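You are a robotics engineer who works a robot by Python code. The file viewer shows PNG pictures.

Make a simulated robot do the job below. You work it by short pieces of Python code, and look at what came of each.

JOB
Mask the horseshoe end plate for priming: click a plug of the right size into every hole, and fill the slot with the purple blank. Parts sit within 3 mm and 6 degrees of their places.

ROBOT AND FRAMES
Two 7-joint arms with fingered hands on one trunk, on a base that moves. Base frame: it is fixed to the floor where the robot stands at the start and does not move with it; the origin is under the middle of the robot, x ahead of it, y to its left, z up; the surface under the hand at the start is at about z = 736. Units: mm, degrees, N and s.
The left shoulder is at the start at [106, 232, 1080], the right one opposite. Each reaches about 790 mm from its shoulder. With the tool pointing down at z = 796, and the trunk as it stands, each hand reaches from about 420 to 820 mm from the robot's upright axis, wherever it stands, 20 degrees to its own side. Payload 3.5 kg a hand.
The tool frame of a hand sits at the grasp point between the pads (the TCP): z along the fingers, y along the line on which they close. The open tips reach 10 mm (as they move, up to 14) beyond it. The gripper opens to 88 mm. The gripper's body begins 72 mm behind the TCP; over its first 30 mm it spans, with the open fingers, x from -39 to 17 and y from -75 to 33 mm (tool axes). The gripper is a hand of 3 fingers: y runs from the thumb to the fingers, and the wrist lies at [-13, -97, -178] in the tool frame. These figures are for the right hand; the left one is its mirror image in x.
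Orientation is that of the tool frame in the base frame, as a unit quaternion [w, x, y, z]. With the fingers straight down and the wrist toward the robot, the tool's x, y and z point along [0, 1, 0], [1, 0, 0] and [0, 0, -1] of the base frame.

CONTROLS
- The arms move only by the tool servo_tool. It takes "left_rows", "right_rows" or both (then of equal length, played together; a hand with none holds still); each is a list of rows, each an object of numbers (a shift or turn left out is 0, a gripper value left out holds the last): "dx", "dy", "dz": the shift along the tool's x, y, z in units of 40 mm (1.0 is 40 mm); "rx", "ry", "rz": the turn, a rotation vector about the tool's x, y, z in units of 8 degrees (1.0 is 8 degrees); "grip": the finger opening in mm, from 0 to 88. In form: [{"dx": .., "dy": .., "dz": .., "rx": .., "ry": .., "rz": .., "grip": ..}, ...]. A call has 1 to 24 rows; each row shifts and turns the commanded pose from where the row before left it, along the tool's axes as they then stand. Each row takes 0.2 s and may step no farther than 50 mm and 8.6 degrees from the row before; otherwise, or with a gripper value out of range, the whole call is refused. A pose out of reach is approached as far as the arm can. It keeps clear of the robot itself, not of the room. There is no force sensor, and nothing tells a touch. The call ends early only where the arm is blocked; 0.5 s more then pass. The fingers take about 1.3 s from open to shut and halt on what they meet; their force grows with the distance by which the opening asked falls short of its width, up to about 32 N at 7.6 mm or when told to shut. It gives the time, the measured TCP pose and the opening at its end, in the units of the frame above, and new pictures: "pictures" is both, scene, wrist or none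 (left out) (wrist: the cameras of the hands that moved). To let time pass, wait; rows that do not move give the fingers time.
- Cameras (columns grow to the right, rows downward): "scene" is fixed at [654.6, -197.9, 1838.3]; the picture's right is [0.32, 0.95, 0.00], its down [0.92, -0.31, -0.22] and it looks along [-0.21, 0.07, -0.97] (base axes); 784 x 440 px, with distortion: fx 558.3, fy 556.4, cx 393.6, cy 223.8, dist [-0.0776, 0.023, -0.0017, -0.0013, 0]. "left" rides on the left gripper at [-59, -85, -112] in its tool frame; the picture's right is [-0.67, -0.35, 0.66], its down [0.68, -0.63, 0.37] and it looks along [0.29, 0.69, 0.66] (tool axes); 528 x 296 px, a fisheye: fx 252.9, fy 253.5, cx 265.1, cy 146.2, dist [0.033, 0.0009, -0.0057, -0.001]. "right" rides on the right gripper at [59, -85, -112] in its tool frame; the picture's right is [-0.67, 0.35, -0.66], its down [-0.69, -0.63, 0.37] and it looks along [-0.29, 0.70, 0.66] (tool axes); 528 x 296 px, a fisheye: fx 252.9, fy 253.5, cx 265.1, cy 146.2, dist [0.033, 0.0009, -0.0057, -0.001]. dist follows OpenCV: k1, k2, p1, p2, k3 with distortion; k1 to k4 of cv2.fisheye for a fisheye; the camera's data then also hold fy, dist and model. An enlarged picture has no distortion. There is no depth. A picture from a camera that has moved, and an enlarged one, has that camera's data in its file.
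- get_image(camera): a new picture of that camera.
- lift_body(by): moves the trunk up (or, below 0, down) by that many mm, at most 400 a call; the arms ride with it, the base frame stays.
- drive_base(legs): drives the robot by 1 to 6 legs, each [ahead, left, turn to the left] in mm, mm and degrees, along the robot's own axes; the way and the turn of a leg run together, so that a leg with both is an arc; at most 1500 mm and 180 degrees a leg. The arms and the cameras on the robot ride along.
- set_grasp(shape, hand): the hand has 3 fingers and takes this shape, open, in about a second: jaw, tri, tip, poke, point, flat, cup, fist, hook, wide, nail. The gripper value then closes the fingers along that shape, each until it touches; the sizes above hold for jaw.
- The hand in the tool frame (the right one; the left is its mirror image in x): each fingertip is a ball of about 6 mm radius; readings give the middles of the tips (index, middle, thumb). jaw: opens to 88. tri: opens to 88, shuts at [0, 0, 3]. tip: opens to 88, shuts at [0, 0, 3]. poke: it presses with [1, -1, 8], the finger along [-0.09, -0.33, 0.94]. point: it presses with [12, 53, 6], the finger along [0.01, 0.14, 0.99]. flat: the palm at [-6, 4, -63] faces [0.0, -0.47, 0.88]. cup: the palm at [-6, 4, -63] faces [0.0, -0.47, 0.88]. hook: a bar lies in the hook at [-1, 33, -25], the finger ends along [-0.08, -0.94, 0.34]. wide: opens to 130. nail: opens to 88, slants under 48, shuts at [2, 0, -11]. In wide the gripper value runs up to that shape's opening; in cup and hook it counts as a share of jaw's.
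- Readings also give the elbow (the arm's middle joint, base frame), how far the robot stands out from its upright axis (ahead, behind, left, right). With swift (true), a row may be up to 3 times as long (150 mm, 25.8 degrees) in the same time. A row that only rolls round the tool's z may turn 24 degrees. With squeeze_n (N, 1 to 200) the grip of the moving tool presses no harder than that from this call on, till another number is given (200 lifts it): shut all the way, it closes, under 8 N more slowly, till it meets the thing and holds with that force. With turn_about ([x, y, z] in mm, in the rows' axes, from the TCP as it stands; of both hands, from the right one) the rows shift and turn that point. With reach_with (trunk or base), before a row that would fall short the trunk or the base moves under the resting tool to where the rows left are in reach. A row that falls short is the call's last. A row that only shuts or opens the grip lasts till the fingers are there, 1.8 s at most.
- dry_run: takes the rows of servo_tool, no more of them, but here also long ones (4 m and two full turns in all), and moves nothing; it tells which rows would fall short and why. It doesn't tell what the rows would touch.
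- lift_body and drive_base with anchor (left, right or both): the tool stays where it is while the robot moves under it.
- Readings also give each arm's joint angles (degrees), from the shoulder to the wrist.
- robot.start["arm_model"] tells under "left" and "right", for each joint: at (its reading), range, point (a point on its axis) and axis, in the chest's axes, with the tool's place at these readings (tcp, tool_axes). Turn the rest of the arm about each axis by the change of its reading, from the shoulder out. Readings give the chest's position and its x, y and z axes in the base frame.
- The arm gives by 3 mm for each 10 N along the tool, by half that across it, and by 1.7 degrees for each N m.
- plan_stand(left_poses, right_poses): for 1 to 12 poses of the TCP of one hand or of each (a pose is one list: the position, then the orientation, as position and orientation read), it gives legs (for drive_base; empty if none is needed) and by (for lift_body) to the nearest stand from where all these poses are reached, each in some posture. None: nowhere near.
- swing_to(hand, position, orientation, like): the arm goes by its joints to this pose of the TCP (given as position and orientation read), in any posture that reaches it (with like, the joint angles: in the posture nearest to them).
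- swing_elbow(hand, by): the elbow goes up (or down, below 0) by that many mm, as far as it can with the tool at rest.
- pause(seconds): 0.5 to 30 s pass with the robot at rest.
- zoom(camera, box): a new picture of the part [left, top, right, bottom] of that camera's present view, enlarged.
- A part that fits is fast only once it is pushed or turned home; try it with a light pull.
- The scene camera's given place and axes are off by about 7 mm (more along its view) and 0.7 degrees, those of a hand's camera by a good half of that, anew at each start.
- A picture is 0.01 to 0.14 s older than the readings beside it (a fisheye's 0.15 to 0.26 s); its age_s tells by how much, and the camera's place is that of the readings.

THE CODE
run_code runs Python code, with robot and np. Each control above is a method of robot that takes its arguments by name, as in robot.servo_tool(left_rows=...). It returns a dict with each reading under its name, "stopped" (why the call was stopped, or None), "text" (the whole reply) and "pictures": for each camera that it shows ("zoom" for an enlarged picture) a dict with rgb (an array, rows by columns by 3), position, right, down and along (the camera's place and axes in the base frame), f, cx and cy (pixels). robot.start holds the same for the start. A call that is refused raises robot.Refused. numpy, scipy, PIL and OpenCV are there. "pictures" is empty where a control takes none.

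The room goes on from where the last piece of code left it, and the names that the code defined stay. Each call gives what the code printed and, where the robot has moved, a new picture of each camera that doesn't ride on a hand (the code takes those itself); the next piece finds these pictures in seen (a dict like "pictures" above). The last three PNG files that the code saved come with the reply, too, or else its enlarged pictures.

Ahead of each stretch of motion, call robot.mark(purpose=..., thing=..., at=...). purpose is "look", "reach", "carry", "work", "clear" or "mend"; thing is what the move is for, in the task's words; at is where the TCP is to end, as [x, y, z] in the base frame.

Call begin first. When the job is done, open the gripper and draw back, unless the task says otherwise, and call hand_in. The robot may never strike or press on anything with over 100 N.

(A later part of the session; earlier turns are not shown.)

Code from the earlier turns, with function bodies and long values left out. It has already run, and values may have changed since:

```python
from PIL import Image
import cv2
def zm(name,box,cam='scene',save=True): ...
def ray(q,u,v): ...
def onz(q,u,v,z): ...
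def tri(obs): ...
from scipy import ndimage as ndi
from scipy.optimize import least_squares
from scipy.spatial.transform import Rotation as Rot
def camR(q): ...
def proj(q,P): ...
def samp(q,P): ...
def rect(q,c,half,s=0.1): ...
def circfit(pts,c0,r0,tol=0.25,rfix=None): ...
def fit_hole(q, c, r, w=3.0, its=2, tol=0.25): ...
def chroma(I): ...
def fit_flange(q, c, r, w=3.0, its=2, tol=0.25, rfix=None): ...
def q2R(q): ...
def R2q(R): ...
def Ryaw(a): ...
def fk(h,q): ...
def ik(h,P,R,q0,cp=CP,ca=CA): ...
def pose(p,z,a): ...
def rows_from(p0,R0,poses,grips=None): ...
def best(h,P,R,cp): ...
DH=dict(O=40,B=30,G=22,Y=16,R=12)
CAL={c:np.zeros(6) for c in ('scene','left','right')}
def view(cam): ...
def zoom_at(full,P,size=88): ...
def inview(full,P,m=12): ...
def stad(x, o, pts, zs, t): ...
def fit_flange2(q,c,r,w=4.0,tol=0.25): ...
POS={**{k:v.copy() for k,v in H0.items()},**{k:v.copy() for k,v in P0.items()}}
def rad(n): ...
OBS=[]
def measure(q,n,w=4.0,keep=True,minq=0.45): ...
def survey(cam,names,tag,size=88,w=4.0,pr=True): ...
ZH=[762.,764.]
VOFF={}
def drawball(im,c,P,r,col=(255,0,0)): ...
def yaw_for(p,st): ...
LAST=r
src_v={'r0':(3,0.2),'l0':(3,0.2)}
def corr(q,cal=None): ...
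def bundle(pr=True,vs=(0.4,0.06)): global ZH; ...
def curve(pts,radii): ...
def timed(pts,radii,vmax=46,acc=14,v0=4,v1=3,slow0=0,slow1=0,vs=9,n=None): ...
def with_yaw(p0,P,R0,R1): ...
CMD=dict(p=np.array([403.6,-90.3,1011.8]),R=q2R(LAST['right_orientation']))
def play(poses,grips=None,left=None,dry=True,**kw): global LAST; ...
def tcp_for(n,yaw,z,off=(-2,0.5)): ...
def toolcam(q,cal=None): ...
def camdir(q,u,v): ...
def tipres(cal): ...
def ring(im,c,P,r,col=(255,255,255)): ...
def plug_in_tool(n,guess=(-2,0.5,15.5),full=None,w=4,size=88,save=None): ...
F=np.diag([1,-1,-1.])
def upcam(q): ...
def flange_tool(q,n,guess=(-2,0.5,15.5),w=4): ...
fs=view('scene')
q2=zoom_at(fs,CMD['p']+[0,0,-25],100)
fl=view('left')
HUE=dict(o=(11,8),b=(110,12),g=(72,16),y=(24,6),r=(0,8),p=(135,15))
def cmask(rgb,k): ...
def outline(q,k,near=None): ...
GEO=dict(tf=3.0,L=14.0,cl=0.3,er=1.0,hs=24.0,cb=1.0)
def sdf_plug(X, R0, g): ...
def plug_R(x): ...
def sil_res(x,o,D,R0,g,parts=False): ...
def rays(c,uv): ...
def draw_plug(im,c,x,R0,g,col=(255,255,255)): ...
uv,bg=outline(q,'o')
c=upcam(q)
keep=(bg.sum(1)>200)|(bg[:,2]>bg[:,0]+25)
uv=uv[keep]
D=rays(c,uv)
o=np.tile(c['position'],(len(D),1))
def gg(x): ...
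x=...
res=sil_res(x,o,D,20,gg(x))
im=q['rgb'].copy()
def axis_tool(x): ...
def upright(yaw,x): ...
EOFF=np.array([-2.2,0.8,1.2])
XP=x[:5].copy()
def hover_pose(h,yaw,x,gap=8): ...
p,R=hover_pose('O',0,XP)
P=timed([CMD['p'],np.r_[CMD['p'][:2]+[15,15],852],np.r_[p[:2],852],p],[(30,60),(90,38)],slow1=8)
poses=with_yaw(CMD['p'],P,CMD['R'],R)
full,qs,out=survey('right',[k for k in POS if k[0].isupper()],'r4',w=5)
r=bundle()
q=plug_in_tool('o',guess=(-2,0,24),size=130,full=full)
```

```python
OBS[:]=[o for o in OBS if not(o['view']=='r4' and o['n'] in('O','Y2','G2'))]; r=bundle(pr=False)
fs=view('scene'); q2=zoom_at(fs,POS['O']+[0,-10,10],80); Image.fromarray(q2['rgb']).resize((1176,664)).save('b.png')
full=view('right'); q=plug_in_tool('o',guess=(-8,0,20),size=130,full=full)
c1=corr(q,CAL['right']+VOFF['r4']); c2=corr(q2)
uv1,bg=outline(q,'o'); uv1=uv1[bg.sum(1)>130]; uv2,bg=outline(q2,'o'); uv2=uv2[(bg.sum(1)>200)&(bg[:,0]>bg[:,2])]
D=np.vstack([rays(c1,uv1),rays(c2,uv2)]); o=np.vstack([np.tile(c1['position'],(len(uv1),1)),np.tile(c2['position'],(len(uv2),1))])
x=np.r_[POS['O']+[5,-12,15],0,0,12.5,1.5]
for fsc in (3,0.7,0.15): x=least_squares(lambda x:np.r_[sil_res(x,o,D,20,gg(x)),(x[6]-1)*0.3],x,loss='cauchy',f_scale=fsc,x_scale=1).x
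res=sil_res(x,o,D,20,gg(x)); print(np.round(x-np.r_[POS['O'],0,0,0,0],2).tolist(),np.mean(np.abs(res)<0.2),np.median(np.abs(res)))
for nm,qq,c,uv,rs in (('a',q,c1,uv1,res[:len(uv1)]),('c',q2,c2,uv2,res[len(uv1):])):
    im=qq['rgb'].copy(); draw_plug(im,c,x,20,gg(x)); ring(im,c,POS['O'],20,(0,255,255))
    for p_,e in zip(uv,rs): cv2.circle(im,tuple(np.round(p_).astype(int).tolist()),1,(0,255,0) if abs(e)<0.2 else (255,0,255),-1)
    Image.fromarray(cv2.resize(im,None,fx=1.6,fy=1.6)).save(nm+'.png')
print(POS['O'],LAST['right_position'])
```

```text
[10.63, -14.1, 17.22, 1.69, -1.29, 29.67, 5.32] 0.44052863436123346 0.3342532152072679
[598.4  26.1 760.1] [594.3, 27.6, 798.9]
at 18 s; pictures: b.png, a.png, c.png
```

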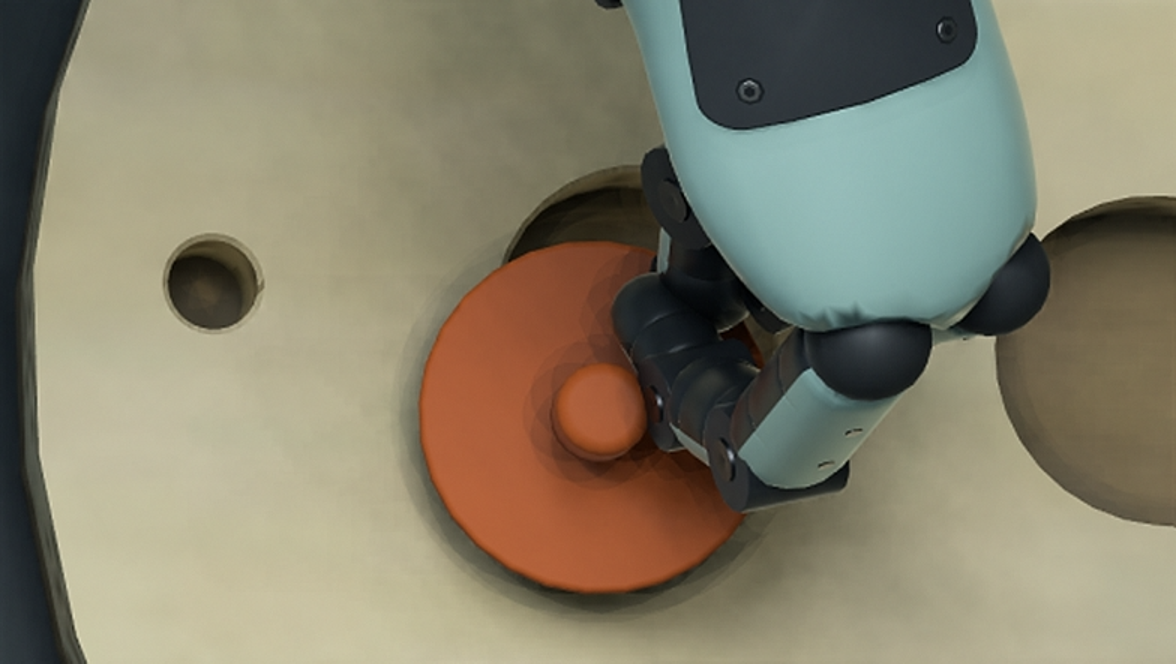

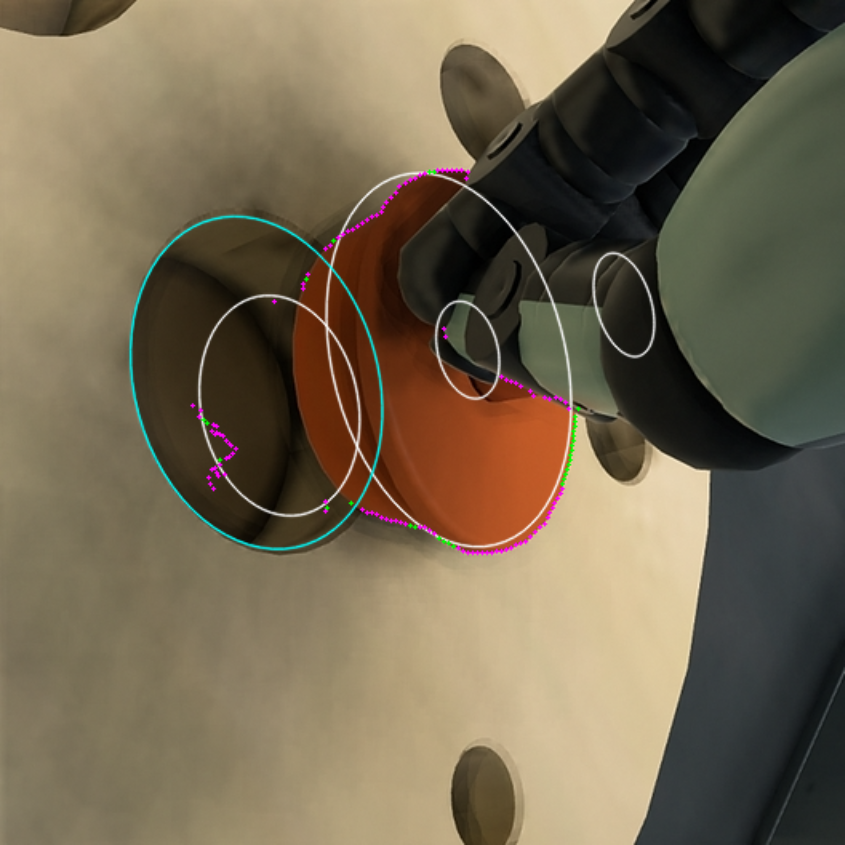

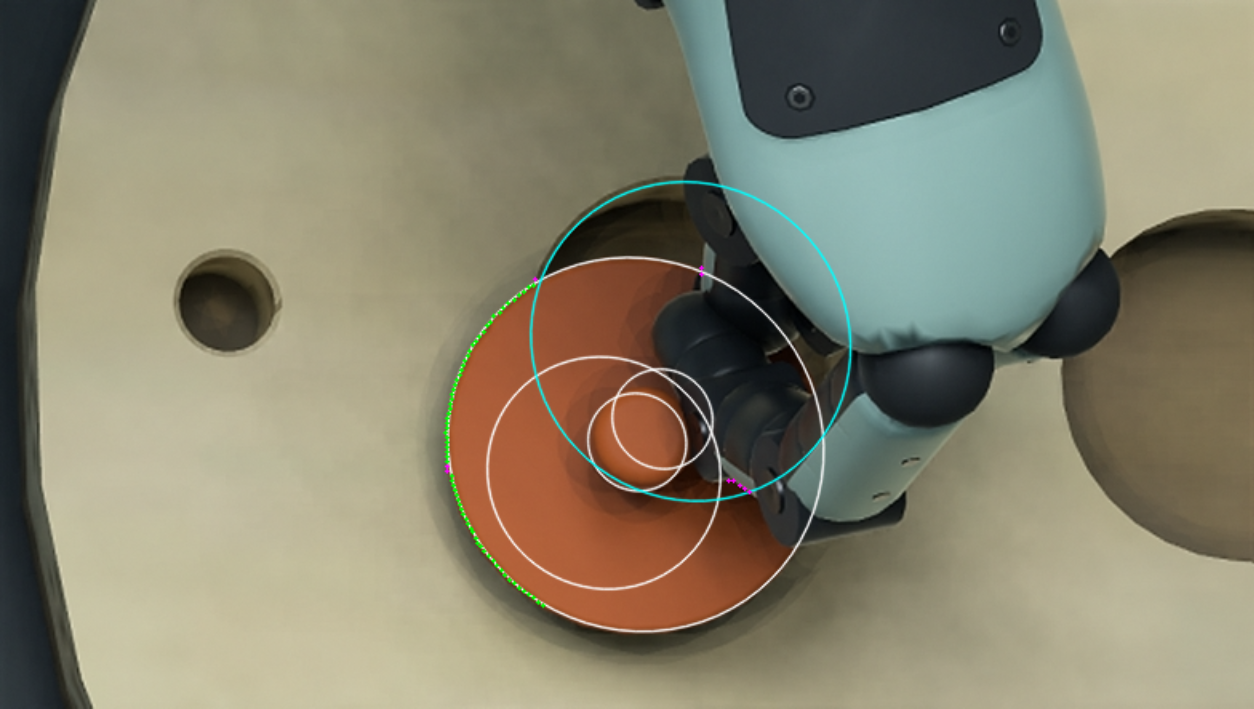

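```python
HUE['o']=(8,7)
uv1,bg=outline(q,'o'); k=(uv1[:,0]>215)&~((uv1[:,0]>290)&(uv1[:,1]<278)&(uv1[:,1]>130)); uv1=uv1[k]
uv2,bg=outline(q2,'o'); uv2=uv2[(bg.sum(1)>200)&(bg[:,0]>bg[:,2])]
D=np.vstack([rays(c1,uv1),rays(c2,uv2)]); o=np.vstack([np.tile(c1['position'],(len(uv1),1)),np.tile(c2['position'],(len(uv2),1))])
x=np.r_[POS['O']+[10,-14,16],0,0,12.5,1.5]
for fsc in (0.7,0.15): x=least_squares(lambda x:np.r_[sil_res(x,o,D,20,gg(x)),(x[6]-1)*0.3],x,loss='cauchy',f_scale=fsc,x_scale=1).x
res=sil_res(x,o,D,20,gg(x)); print(np.round(x-np.r_[POS['O'],0,0,0,0],2).tolist(),np.mean(np.abs(res)<0.2),np.median(np.abs(res)))
im=q['rgb'].copy(); draw_plug(im,c1,x,20,gg(x))
for p_,e in zip(uv1,res): cv2.circle(im,tuple(np.round(p_).astype(int).tolist()),1,(0,255,0) if abs(e)<0.2 else (255,0,255),-1)
Image.fromarray(cv2.resize(im,None,fx=2,fy=2)).save('a.png')
XO=x.copy()
print(robot.dry_run(right_rows=[dict(dz=0)])['text'])
```

```text
[10.33, -14.67, 20.04, 8.34, -9.25, -19.78, 27.41] 0.41706161137440756 0.46183425028539815
every row is in reach
right fingertips at the last pose, as now bent (base frame): [[592.0, 31.0, 797.0], [599.0, 16.0, 798.0], [597.0, 25.0, 800.0]]
at 18 s; pictures: scene, a.png
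```

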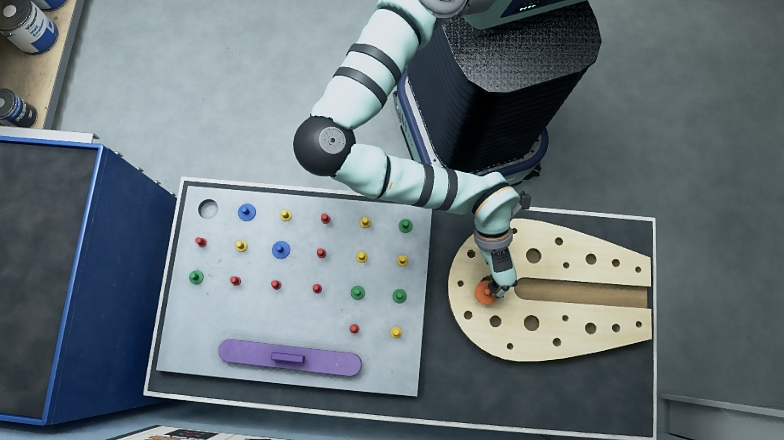

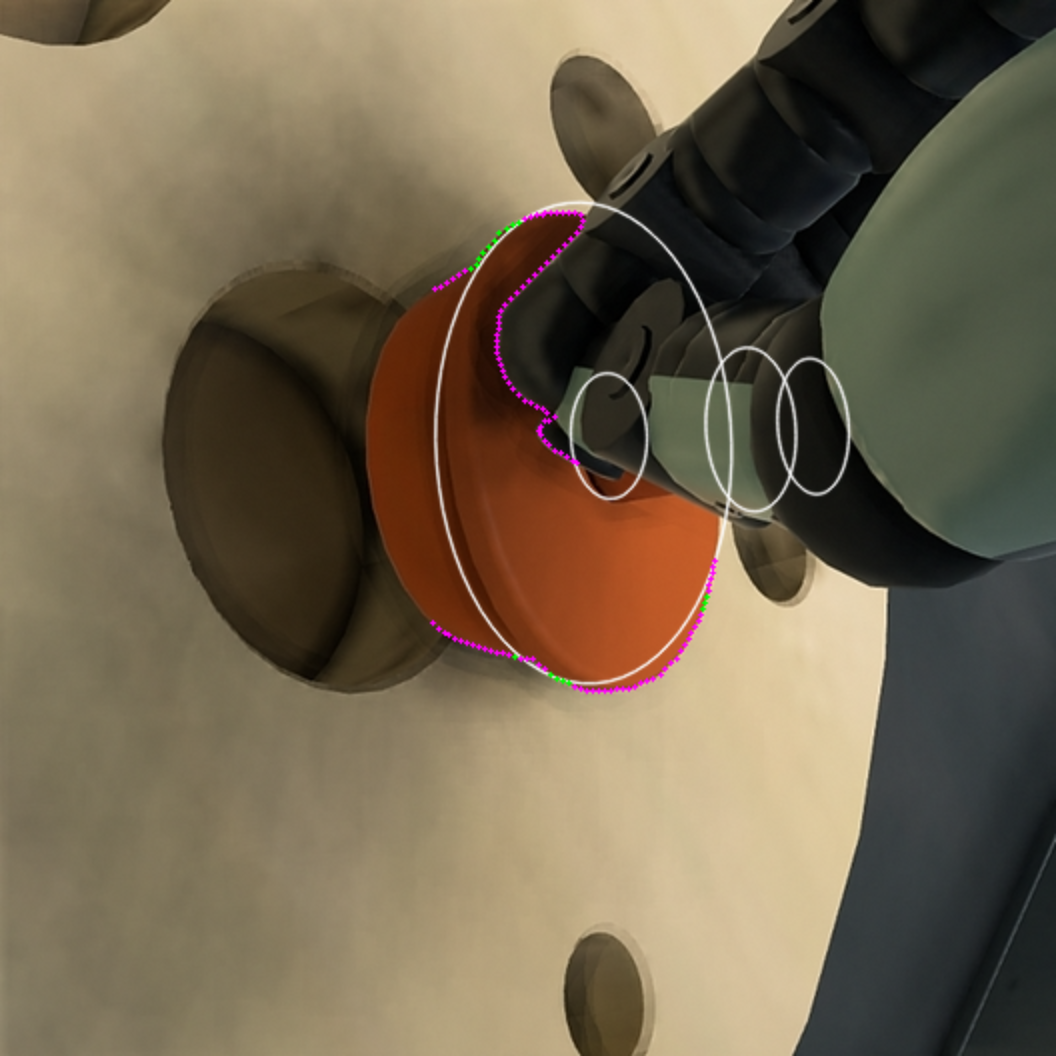

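```python
def finger_mask(rgb,dil=7):
    im=cv2.GaussianBlur(rgb,(0,0),1.2).astype(int); r_,g_,b_=im[...,0],im[...,1],im[...,2]; mx=im.max(-1);mn=im.min(-1)
    m=((mx<75)&(mx-mn<=0.28*mx+3))|((g_>r_+3)&(mx-mn<0.42*mx)&(g_>b_+2)&(g_-r_>0.06*mx))
    m=cv2.morphologyEx(m.astype(np.uint8),cv2.MORPH_OPEN,np.ones((5,5),np.uint8))
    m=cv2.morphologyEx(m,cv2.MORPH_CLOSE,np.ones((9,9),np.uint8))
    return cv2.dilate(m,cv2.getStructuringElement(cv2.MORPH_ELLIPSE,(2*dil+1,2*dil+1)))>0
def clean_outline(q,k):
    uv,bg=outline(q,k); m=finger_mask(q['rgb']); i=np.round(uv).astype(int); return uv[~m[i[:,1],i[:,0]]],m
uv1,m=clean_outline(q,'o')
D=np.vstack([rays(c1,uv1),rays(c2,uv2)]); o=np.vstack([np.tile(c1['position'],(len(uv1),1)),np.tile(c2['position'],(len(uv2),1))])
x=np.r_[POS['O']+[10,-14,16],0,0,12.5,1.5]
for fsc in (0.7,0.15): x=least_squares(lambda x:np.r_[sil_res(x,o,D,20,gg(x)),(x[6]-1)*0.3],x,loss='cauchy',f_scale=fsc,x_scale=1).x
res=sil_res(x,o,D,20,gg(x)); print(np.round(x-np.r_[POS['O'],0,0,0,0],2).tolist(),np.mean(np.abs(res)<0.2),np.median(np.abs(res)))
im=q['rgb'].copy(); im[m,2]=120; draw_plug(im,c1,x,20,gg(x))
for p_,e in zip(uv1,res): cv2.circle(im,tuple(np.round(p_).astype(int).tolist()),1,(0,255,0) if abs(e)<0.2 else (255,0,255),-1)
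Image.fromarray(cv2.resize(im,None,fx=2,fy=2)).save('a.png')
XO=x.copy()
```

```text
[9.85, -14.76, 19.7, 8.89, -0.44, 12.76, 1.9] 0.652542372881356 0.08742351342852472
at 18 s; pictures: a.png
```

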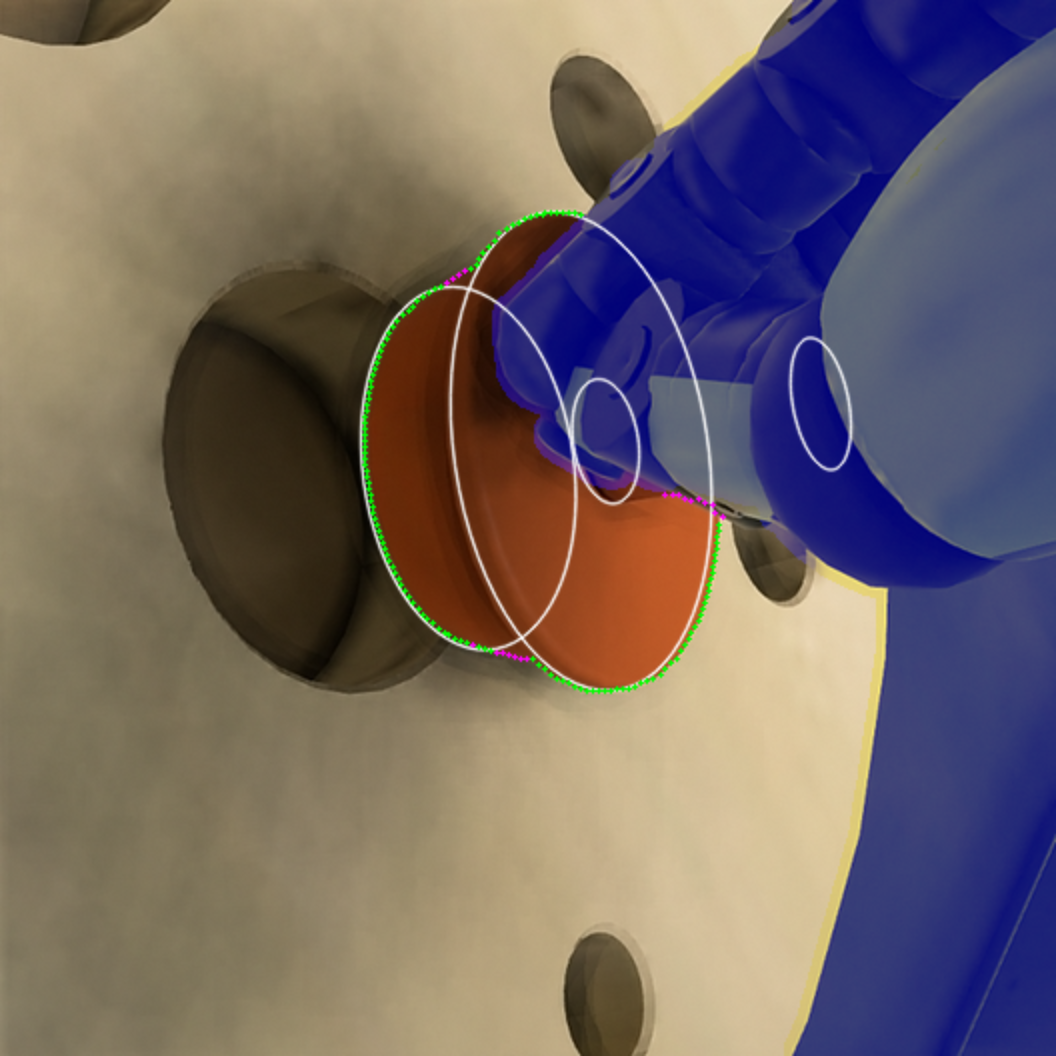

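```python
CMD['p']=CMD['p']+np.array([-2.6,1.2,1.3]); EOFF=np.zeros(3)
p0=CMD['p'].copy(); R0_=CMD['R']; R=Ryaw(0)
stem=POS['O']+[9.9,-12.3,0]; p=np.r_[stem[:2],820]-R@[-1.5,1.5,0]
robot.mark(purpose='mend',thing='orange plug',at=[float(v) for v in (p[0],p[1],791)])
pts=[p0+[0,2,0],p0+[0,4.5,0],p0+[0,7,0.5],p0+[0,9,3],p0+[0,9,9],p0+[1,7,16],p0+[4,1,21],p+[-5,6,1],p+[-1.5,2,0.5],p]
us=[0,0,0,0,0.1,0.3,0.55,0.8,0.95,1]; rv=Rot.from_matrix(R0_.T@R).as_rotvec()
r=play([(a,R0_@Rot.from_rotvec(rv*u).as_matrix()) for a,u in zip(pts,us)],[None]*6+[28]*4,squeeze_n=6); print(r['right_fingertips'])
fs=view('scene'); q2=zoom_at(fs,POS['O']+[0,-10,10],80); Image.fromarray(q2['rgb']).resize((1176,664)).save('b.png')
full=view('right'); q=plug_in_tool('o',guess=(-2,0,40),size=130,full=full); Image.fromarray(q['rgb']).resize((1056,1056)).save('a.png')
```

```text
t 20.9 cmd [606.8  15.3 820. ] err [-0.1  0.   0.1] [-0.2 -0.2 -0. ] open 26.0 stop None
[[4.9, 20.6, 3.9], [-9.1, 19.9, 3.5], [0.3, -20.0, 3.2]]
at 21 s; pictures: scene, b.png, a.png
```

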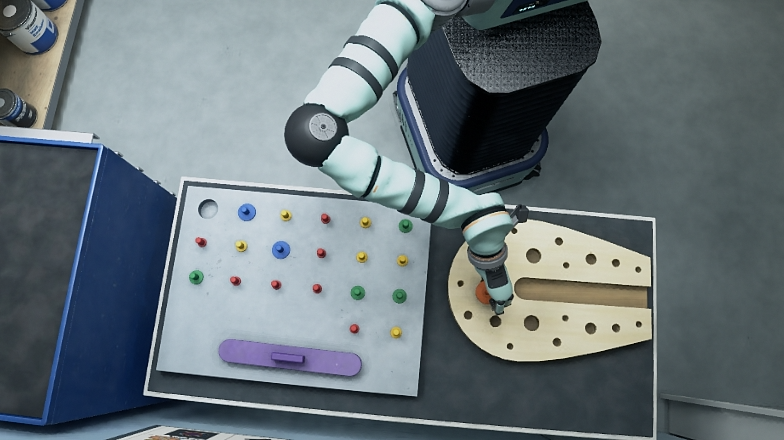

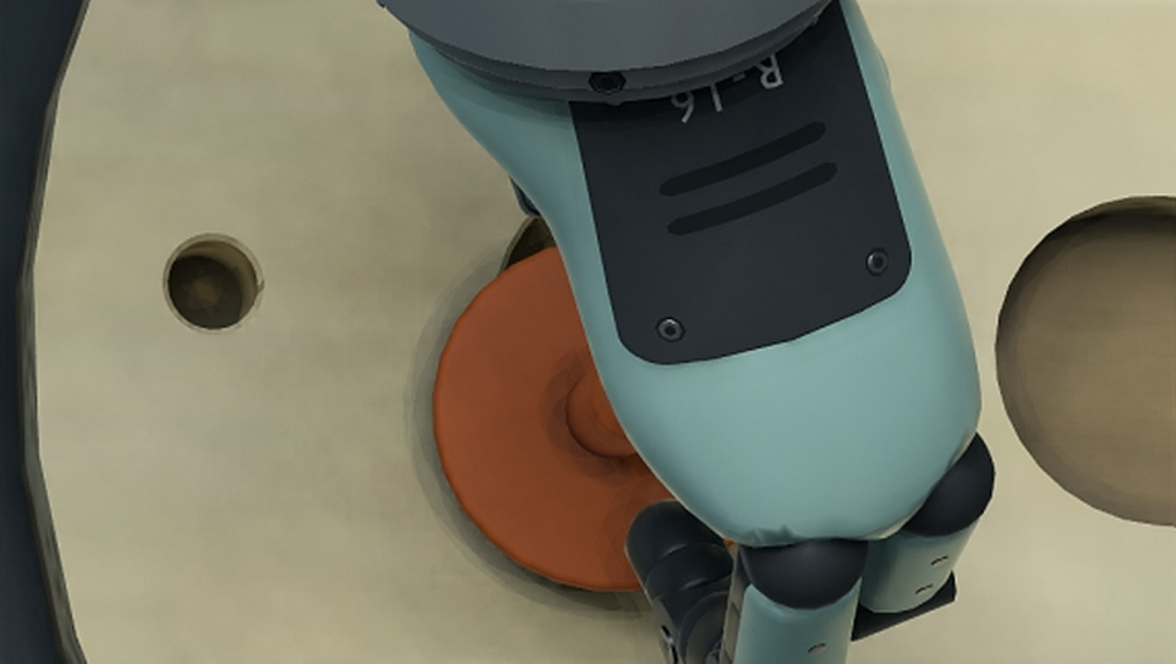

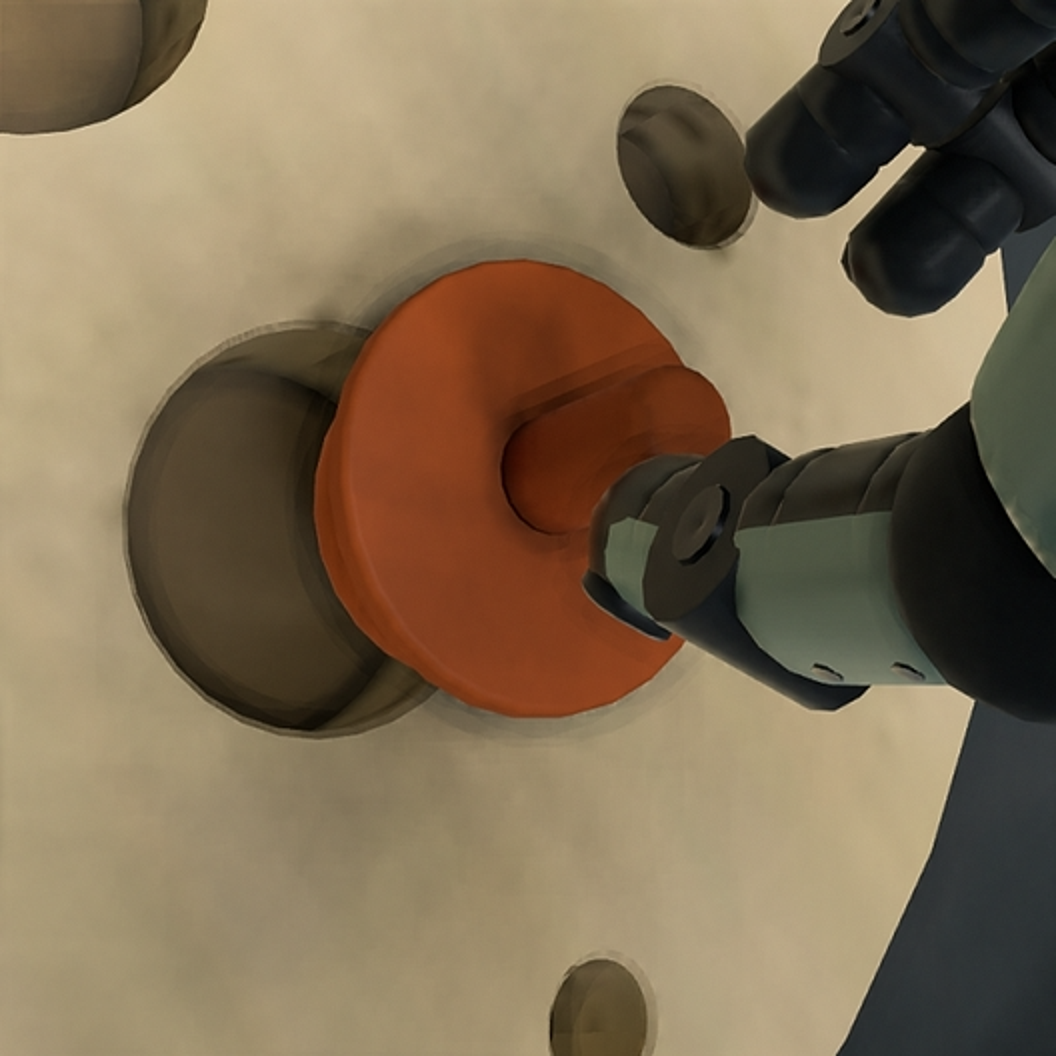

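```python
GEO=dict(tf=3.0,L=13.0,ct=0.3,cl=2.3,er=1.0,hs=23.5,cb=0.3)
def sdf_plug(X,R0,g):
    rho=np.hypot(X[...,0],X[...,1]);h=X[...,2]
    def cyl(r,h0,h1,e):
        a=rho-(r-e);b=np.abs(h-(h0+h1)/2)-((h1-h0)/2-e)
        return np.minimum(np.maximum(a,b),0)+np.hypot(np.maximum(a,0),np.maximum(b,0))-e
    rs=R0-g['ct']-(g['cl']-g['ct'])*np.clip((-h-g['tf'])/g['L'],0,1)
    return np.stack([cyl(R0+3,-g['tf'],0,g['er']),cyl(rs,-g['tf']-g['L'],-1,g['cb']),cyl(6,-2,g['hs'],1.5)])
qold,c1old,uv1old,XOold=None,c1,uv1,XO
_,qs,out=survey('right',[k for k in POS if k[0].isupper() and k not in('O',)],'r5',w=3); r=bundle()
c1=corr(q,CAL['right']+VOFF['r5']); c2=corr(q2)
uv1,m=clean_outline(q,'o'); uv1=uv1[~((uv1[:,0]>290)&(uv1[:,1]>215)&(uv1[:,1]<322))]
uv2,bg=outline(q2,'o'); uv2=uv2[(bg.sum(1)>200)&(bg[:,0]>bg[:,2])]
D=np.vstack([rays(c1,uv1),rays(c2,uv2)]); o=np.vstack([np.tile(c1['position'],(len(uv1),1)),np.tile(c2['position'],(len(uv2),1))])
Dold=rays(c1old,uv1old); oold=np.tile(c1old['position'],(len(Dold),1))
keys=['L','cl','ct','hs','tf']
def g5(x): return {**GEO,**dict(zip(keys,x[10:]))}
x=np.r_[POS['O']+[10,-12,16],0,0,XOold[:5],[GEO[k] for k in keys]]
def fj(x): return np.r_[sil_res(x[:5],o,D,20,g5(x)),sil_res(x[5:10],oold,Dold,20,g5(x)),(x[10:]-[GEO[k] for k in keys])*0.1]
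for fsc in (0.7,0.12): x=least_squares(fj,x,loss='cauchy',f_scale=fsc,x_scale=1).x
res=fj(x); print(np.round(x[:5]-np.r_[POS['O'],0,0],2).tolist(),x[5:10],{k:round(float(v),2) for k,v in zip(keys,x[10:])},np.mean(np.abs(res)<0.2))
im=q['rgb'].copy(); draw_plug(im,c1,x,20,g5(x))
for p_,e in zip(uv1,res): cv2.circle(im,tuple(np.round(p_).astype(int).tolist()),1,(0,255,0) if abs(e)<0.2 else (255,0,255),-1)
Image.fromarray(cv2.resize(im,None,fx=2,fy=2)).save('a.png'); XO=x.copy()
ct=toolcam(q); Cc=(x[:3]-c1['position'])@camR(c1); print('in tool',ct['position']+camR(ct)@Cc, tipres(CAL['right']))
```

```text
r5 B1(0.1,-1.8|0.999|85) B2(0.1,-1.5|1.002|99) G1(0.3,-1.7|0.997|96) G2(0.2,-1.4|1.001|84) G3(-0.2,-2.0|0.997|95) Y4(0.0,-1.5|0.996|100) R0(0.5,-1.5|1.001|84) R1(0.3,-1.8|0.994|94) R2(0.3,-1.5|0.996|98) R3(-0.2,-1.9|1.003|94) R4(-0.1,-1.6|0.998|99)
scene [ 7.96  2.93 -3.35  0.15 -0.   -0.28] sd [1.69 1.66 1.93 0.07 0.06 0.09] rms [0.03 0.03 0.03]
left [ 0.01  4.15  7.9  -0.1  -0.15  0.15] sd [1.54 1.23 1.41 0.11 0.1  0.1 ] rms [0.1  0.05 0.06]
right [-4.04  1.07 -4.29 -0.05  0.29  0.04] sd [1.27 1.1  1.33 0.07 0.05 0.06] rms [0.05 0.05 0.04]
z [758.92 756.91] [1.76 1.76] bias [-0.    0.04 -0.02 -0.04] xy sd [0.89 1.16]
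   r0 [-0.57 -0.07 -0.55 -0.05 -0.03  0.02]
   l1 [-0.01  0.07  0.14 -0.   -0.    0.01]
   r1 [-0.46 -0.39 -0.65 -0.01 -0.06 -0.08]
   r2 [ 0.22  0.88  0.64 -0.04  0.05  0.04]
   r3 [ 0.04 -0.38 -0.13  0.04 -0.01 -0.  ]
   r4 [ 0.52  0.54  0.53  0.04  0.08 -0.04]
   r5 [-0.38 -0.64 -0.45 -0.03 -0.05  0.08]
[11.06, -12.28, 16.72, 0.15, -0.27] [608.5  11.  779.8   9.6   0.2] {'L': 12.62, 'cl': 2.27, 'ct': -1.44, 'hs': 22.89, 'tf': 3.53} 0.9651741293532339
in tool [-2.   1.  43.9] [1.8 0.8 2.2 1.2 3.2 2.8]
at 21 s; pictures: a.png
```

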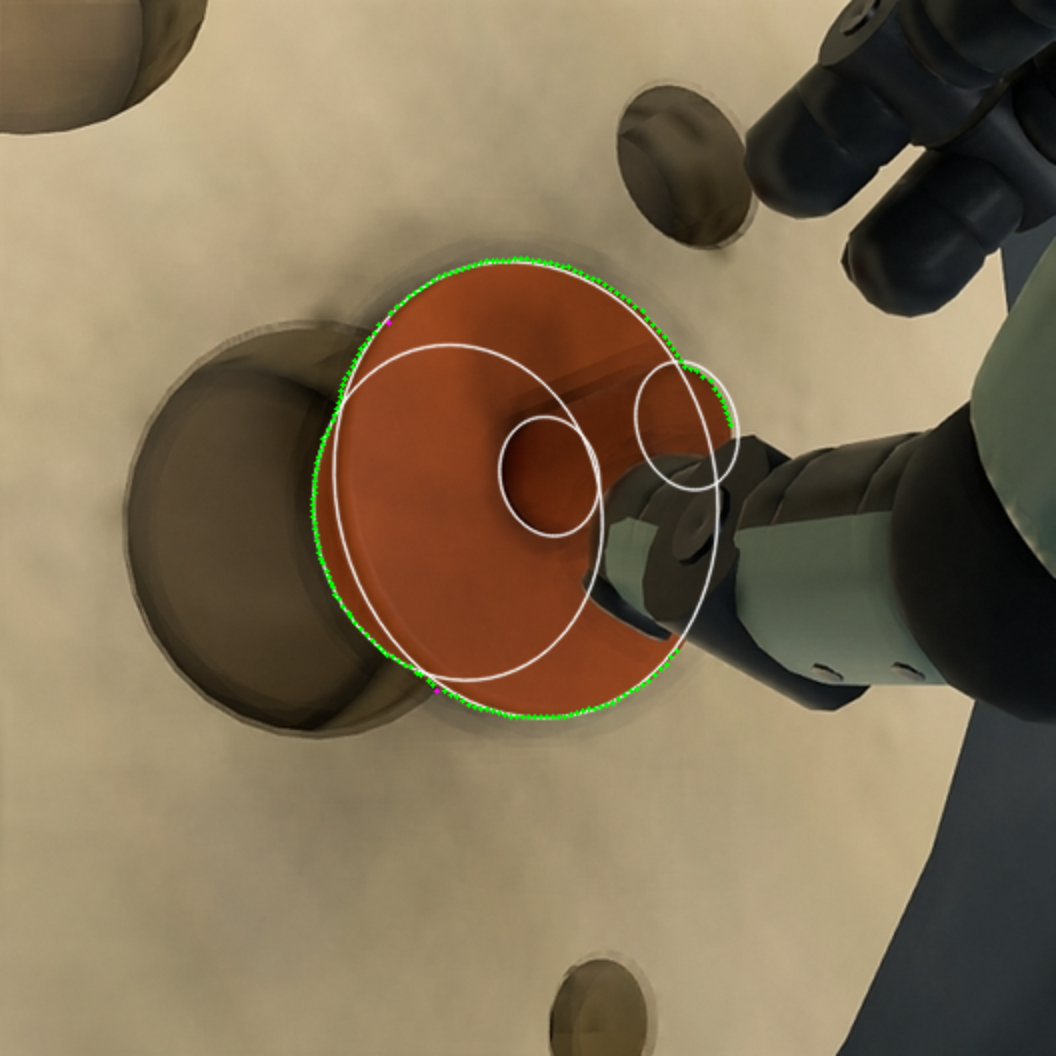

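```python
GEO.update(tf=3.3,L=13.0,cl=2.2,ct=-0.8,hs=23.0)
_ls=least_squares
def bundle(pr=True,vs=(0.55,0.06)):
    global ZH
    names=list(POS); cams=['scene','left','right']; views=sorted({o['view'] for o in OBS if o['cam']!='scene'})
    ni=np.array([names.index(o['n']) for o in OBS]); ci=np.array([cams.index(o['cam']) for o in OBS])
    vi=np.array([views.index(o['view']) if o['cam']!='scene' else -1 for o in OBS])
    p=np.array([o['p'] for o in OBS]);R=np.array([o['R'] for o in OBS]);D=np.array([o['dir'] for o in OBS]);A=np.array([o['ang'] for o in OBS])
    Q=np.array([o['q'] for o in OBS]); rr=np.array([rad(o['n']) for o in OBS]); isH=np.array([n[0].isupper() for n in names]); N=len(names); V=len(views)
    sig=np.where(ci==0,0.1,np.where(ci==1,0.2,0.1))/np.minimum(1,Q/0.8)**2
    sig=sig*np.array([2.5 if (o['n'][0]=='y' and o['cam']!='scene') else 1 for o in OBS])
    e1=np.cross(D,[0,1,0.01]);e1/=np.linalg.norm(e1,axis=1)[:,None];e2=np.cross(D,e1)
    pri=np.array([[5,5,9,.5,.5,.5],[3,3,3,.3,.3,.3],[3,3,3,.3,.3,.3]]); VS=np.array([np.repeat(src_v.get(v,vs),3) for v in views])
    def unpack(x): return x[:18].reshape(3,6),x[18:20],x[20:24],x[24:24+2*N].reshape(N,2),x[24+2*N:].reshape(V,6)
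    def f(x,full=False):
        cal,z,b,xy,vo=unpack(x); X=np.c_[xy,np.where(isH,z[0],z[1])][ni]
        d=cal[ci]+np.vstack([vo,np.zeros(6)])[vi]
        C=np.einsum('nij,ni->nj',R,X-p)-d[:,:3]; C=Rot.from_rotvec(np.radians(d[:,3:])).inv().apply(C)
        dist=np.linalg.norm(C,axis=1); bias=np.where(isH[ni],b[0]+b[2]*dist/1000,b[1]+b[3]*dist/1000)
        r=np.c_[(C*e1).sum(1),(C*e2).sum(1),A*dist-rr-bias]
        if full: return r
        r=r/sig[:,None]/[1,1,0.6]; r=np.sign(r)*np.sqrt(2*4*(np.sqrt(1+r*r/4)-1))
        return np.r_[r.ravel(),(cal/pri).ravel(),b/0.15,(vo/VS).ravel(),tipres(cal[2])/2.0]
    x0=np.r_[np.array([CAL[c] for c in cams]).ravel(),ZH,np.zeros(4),np.array([POS[n][:2] for n in names]).ravel(),np.array([VOFF.get(v,np.zeros(6)) for v in views]).ravel()]
    s=least_squares(f,x0,method='trf',x_scale='jac',max_nfev=40)
    cal,z,b,xy,vo=unpack(s.x); ZH=list(z)
    for i,c in enumerate(cams): CAL[c]=cal[i]
    for i,v in enumerate(views): VOFF[v]=vo[i]
    for i,n in enumerate(names): POS[n]=np.r_[xy[i],z[0] if isH[i] else z[1]]
    r=f(s.x,True); sd=np.sqrt(np.abs(np.diag(np.linalg.pinv(s.jac.T@s.jac))))
    if pr:
        with np.printoptions(precision=2):
            print('right',cal[2],'sd',sd[12:18],'rms',np.sqrt((r[ci==2]**2).mean(0)),'z',z,'tips',tipres(cal[2]))
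    return r
r=bundle()
ct=toolcam(q); X=ct['position']+camR(ct)@Cc; print('in tool',X)
R=CMD['R']; d=X-[-1.5,1.5,15.5]
P=timed([CMD['p'],CMD['p']+R@[d[0],d[1],10],CMD['p']+R@d],[(6,6)],vmax=10)
r=play([(a,R) for a in P]+[(P[-1],R)],[None]*len(P)+[0],squeeze_n=6); print(r['right_fingertips'])
def fit_tool(q,n,x0=None,prior_z=None,draw=None):
    k=n[0].lower(); R0=DH[k.upper()]/2; c=upcam(q); uv,m=clean_outline(q,k); D=rays(c,uv); o=np.tile(c['position'],(len(D),1))
    x=np.array([-1.5,-1.5,-15.5,0,0.]) if x0 is None else np.array(x0,float); xi=x.copy()
    keep=np.abs(sil_res(x,o,D,R0,GEO))<5; uv,D,o=uv[keep],D[keep],o[keep]
    for fsc in (1.0,0.3,0.12): x=least_squares(lambda x:np.r_[sil_res(x,o,D,R0,GEO),(x-xi)*[.01,.01,.03,.005,.005]],x,loss='cauchy',f_scale=fsc,x_scale=1).x
    res=sil_res(x,o,D,R0,GEO)
    if draw:
        im=q['rgb'].copy(); draw_plug(im,c,x,R0,GEO)
        for p_,e in zip(uv,res): cv2.circle(im,tuple(np.round(p_).astype(int).tolist()),1,(0,255,0) if abs(e)<0.2 else (255,0,255),-1)
        Image.fromarray(cv2.resize(im,None,fx=1.6,fy=1.6)).save(draw)
    return x,int((np.abs(res)<0.2).sum()),len(res)
q=plug_in_tool('o',guess=(-2,0,20),size=130); print(fit_tool(q,'o',draw='a.png'))
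r=robot.pause(seconds=2); print(r['right_fingertips'],r['right_opening'])
q=plug_in_tool('o',guess=(-2,0,20),size=130); print(fit_tool(q,'o',draw='b.png'))
```

```text
right [-2.23  1.66 -4.96 -0.11  0.32  0.09] sd [0.9  0.83 1.29 0.07 0.05 0.06] rms [0.05 0.05 0.04] z [760.37 758.35] tips [-0.14  0.02  0.26  0.38  1.4   1.88]
in tool [-3.6  0.7 42.4]
t 23.3 cmd [605.9  13.2 793.1] err [ 0.6 -1.2  0.1] [-0.2 -0.2 -0. ] open 3.4 stop None
[[6.9, 6.4, 4.4], [-8.9, 9.0, 3.1], [-0.2, -10.2, 3.8]]
(array([ -1.7,  -1.3, -16.1,  -1.3,   1.1]), 155, 161)
[[4.2, 5.7, 3.5], [-9.6, 8.9, 2.8], [0.4, -9.2, 3.1]] 2.1
(array([ -2.8,  -2.6, -15.7,  -0.3,   0.7]), 155, 164)
at 25 s; pictures: scene, a.png, b.png
```

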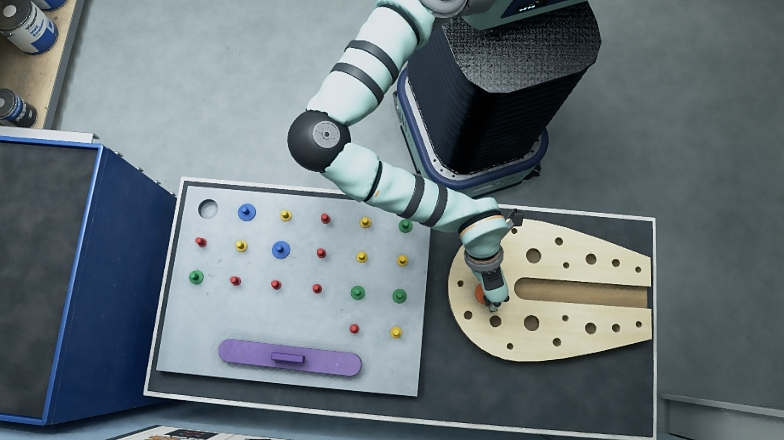

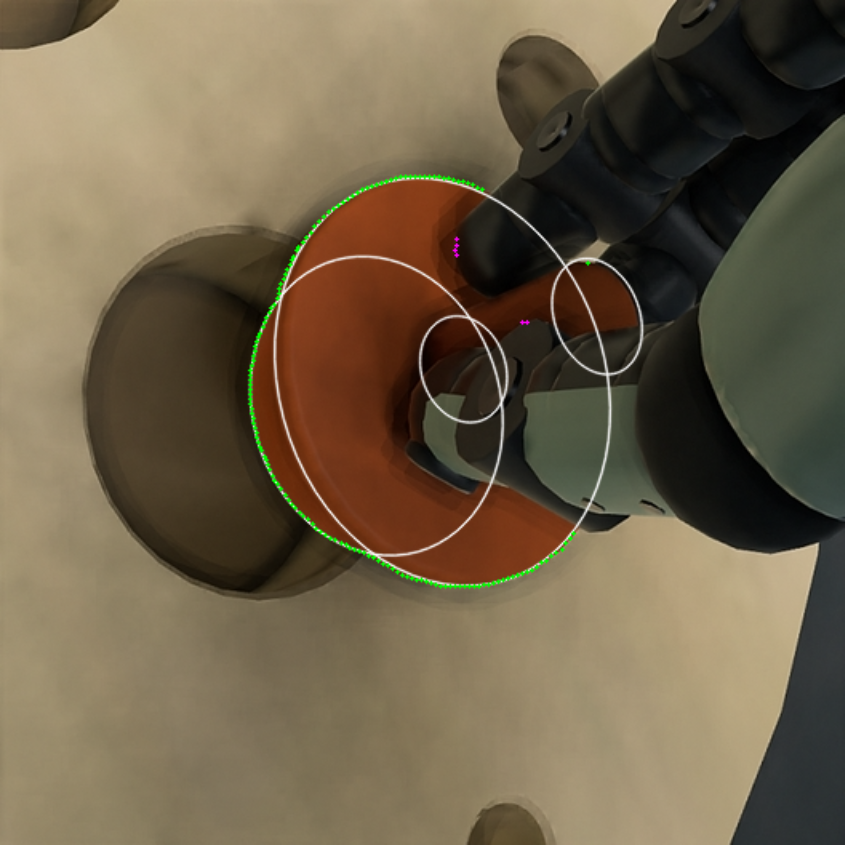

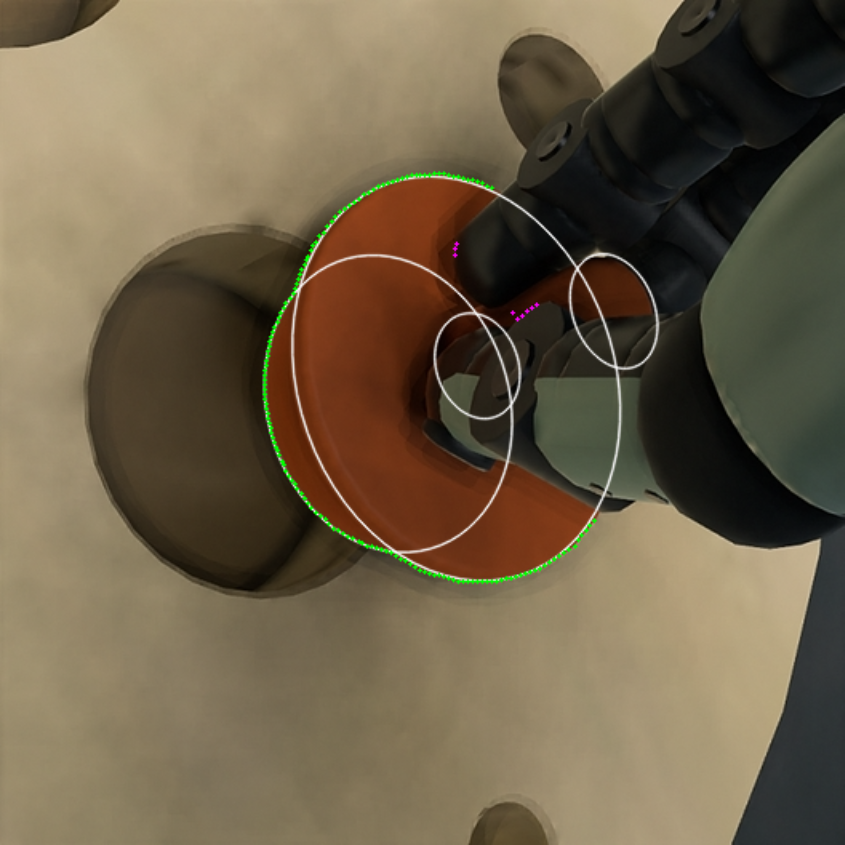

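```python
for i in range(2):
    r=robot.pause(seconds=2); print(r['t'],r['right_fingertips'],r['right_opening'])
    q=plug_in_tool('o',guess=(-2,0,20),size=130); print(fit_tool(q,'o',draw='b.png'))
q=plug_in_tool('o',guess=(-2,0,3),size=60); Image.fromarray(np.clip(255*(q['rgb']/255.)**0.55,0,255).astype(np.uint8)).resize((1056,1056)).save('a.png')
```

```text
27.3 [[4.2, 5.7, 3.5], [-8.7, 9.6, 2.5], [0.4, -9.2, 3.1]] 2.1
(array([ -2.9,  -2.2, -15.7,  -0.7,   1.3]), 155, 158)
29.3 [[4.2, 5.7, 3.5], [-8.7, 9.6, 2.5], [0.4, -9.2, 3.1]] 2.1
(array([ -2.9,  -2.2, -15.6,  -0.6,   1.3]), 155, 157)
at 29 s; pictures: scene, b.png, a.png
```

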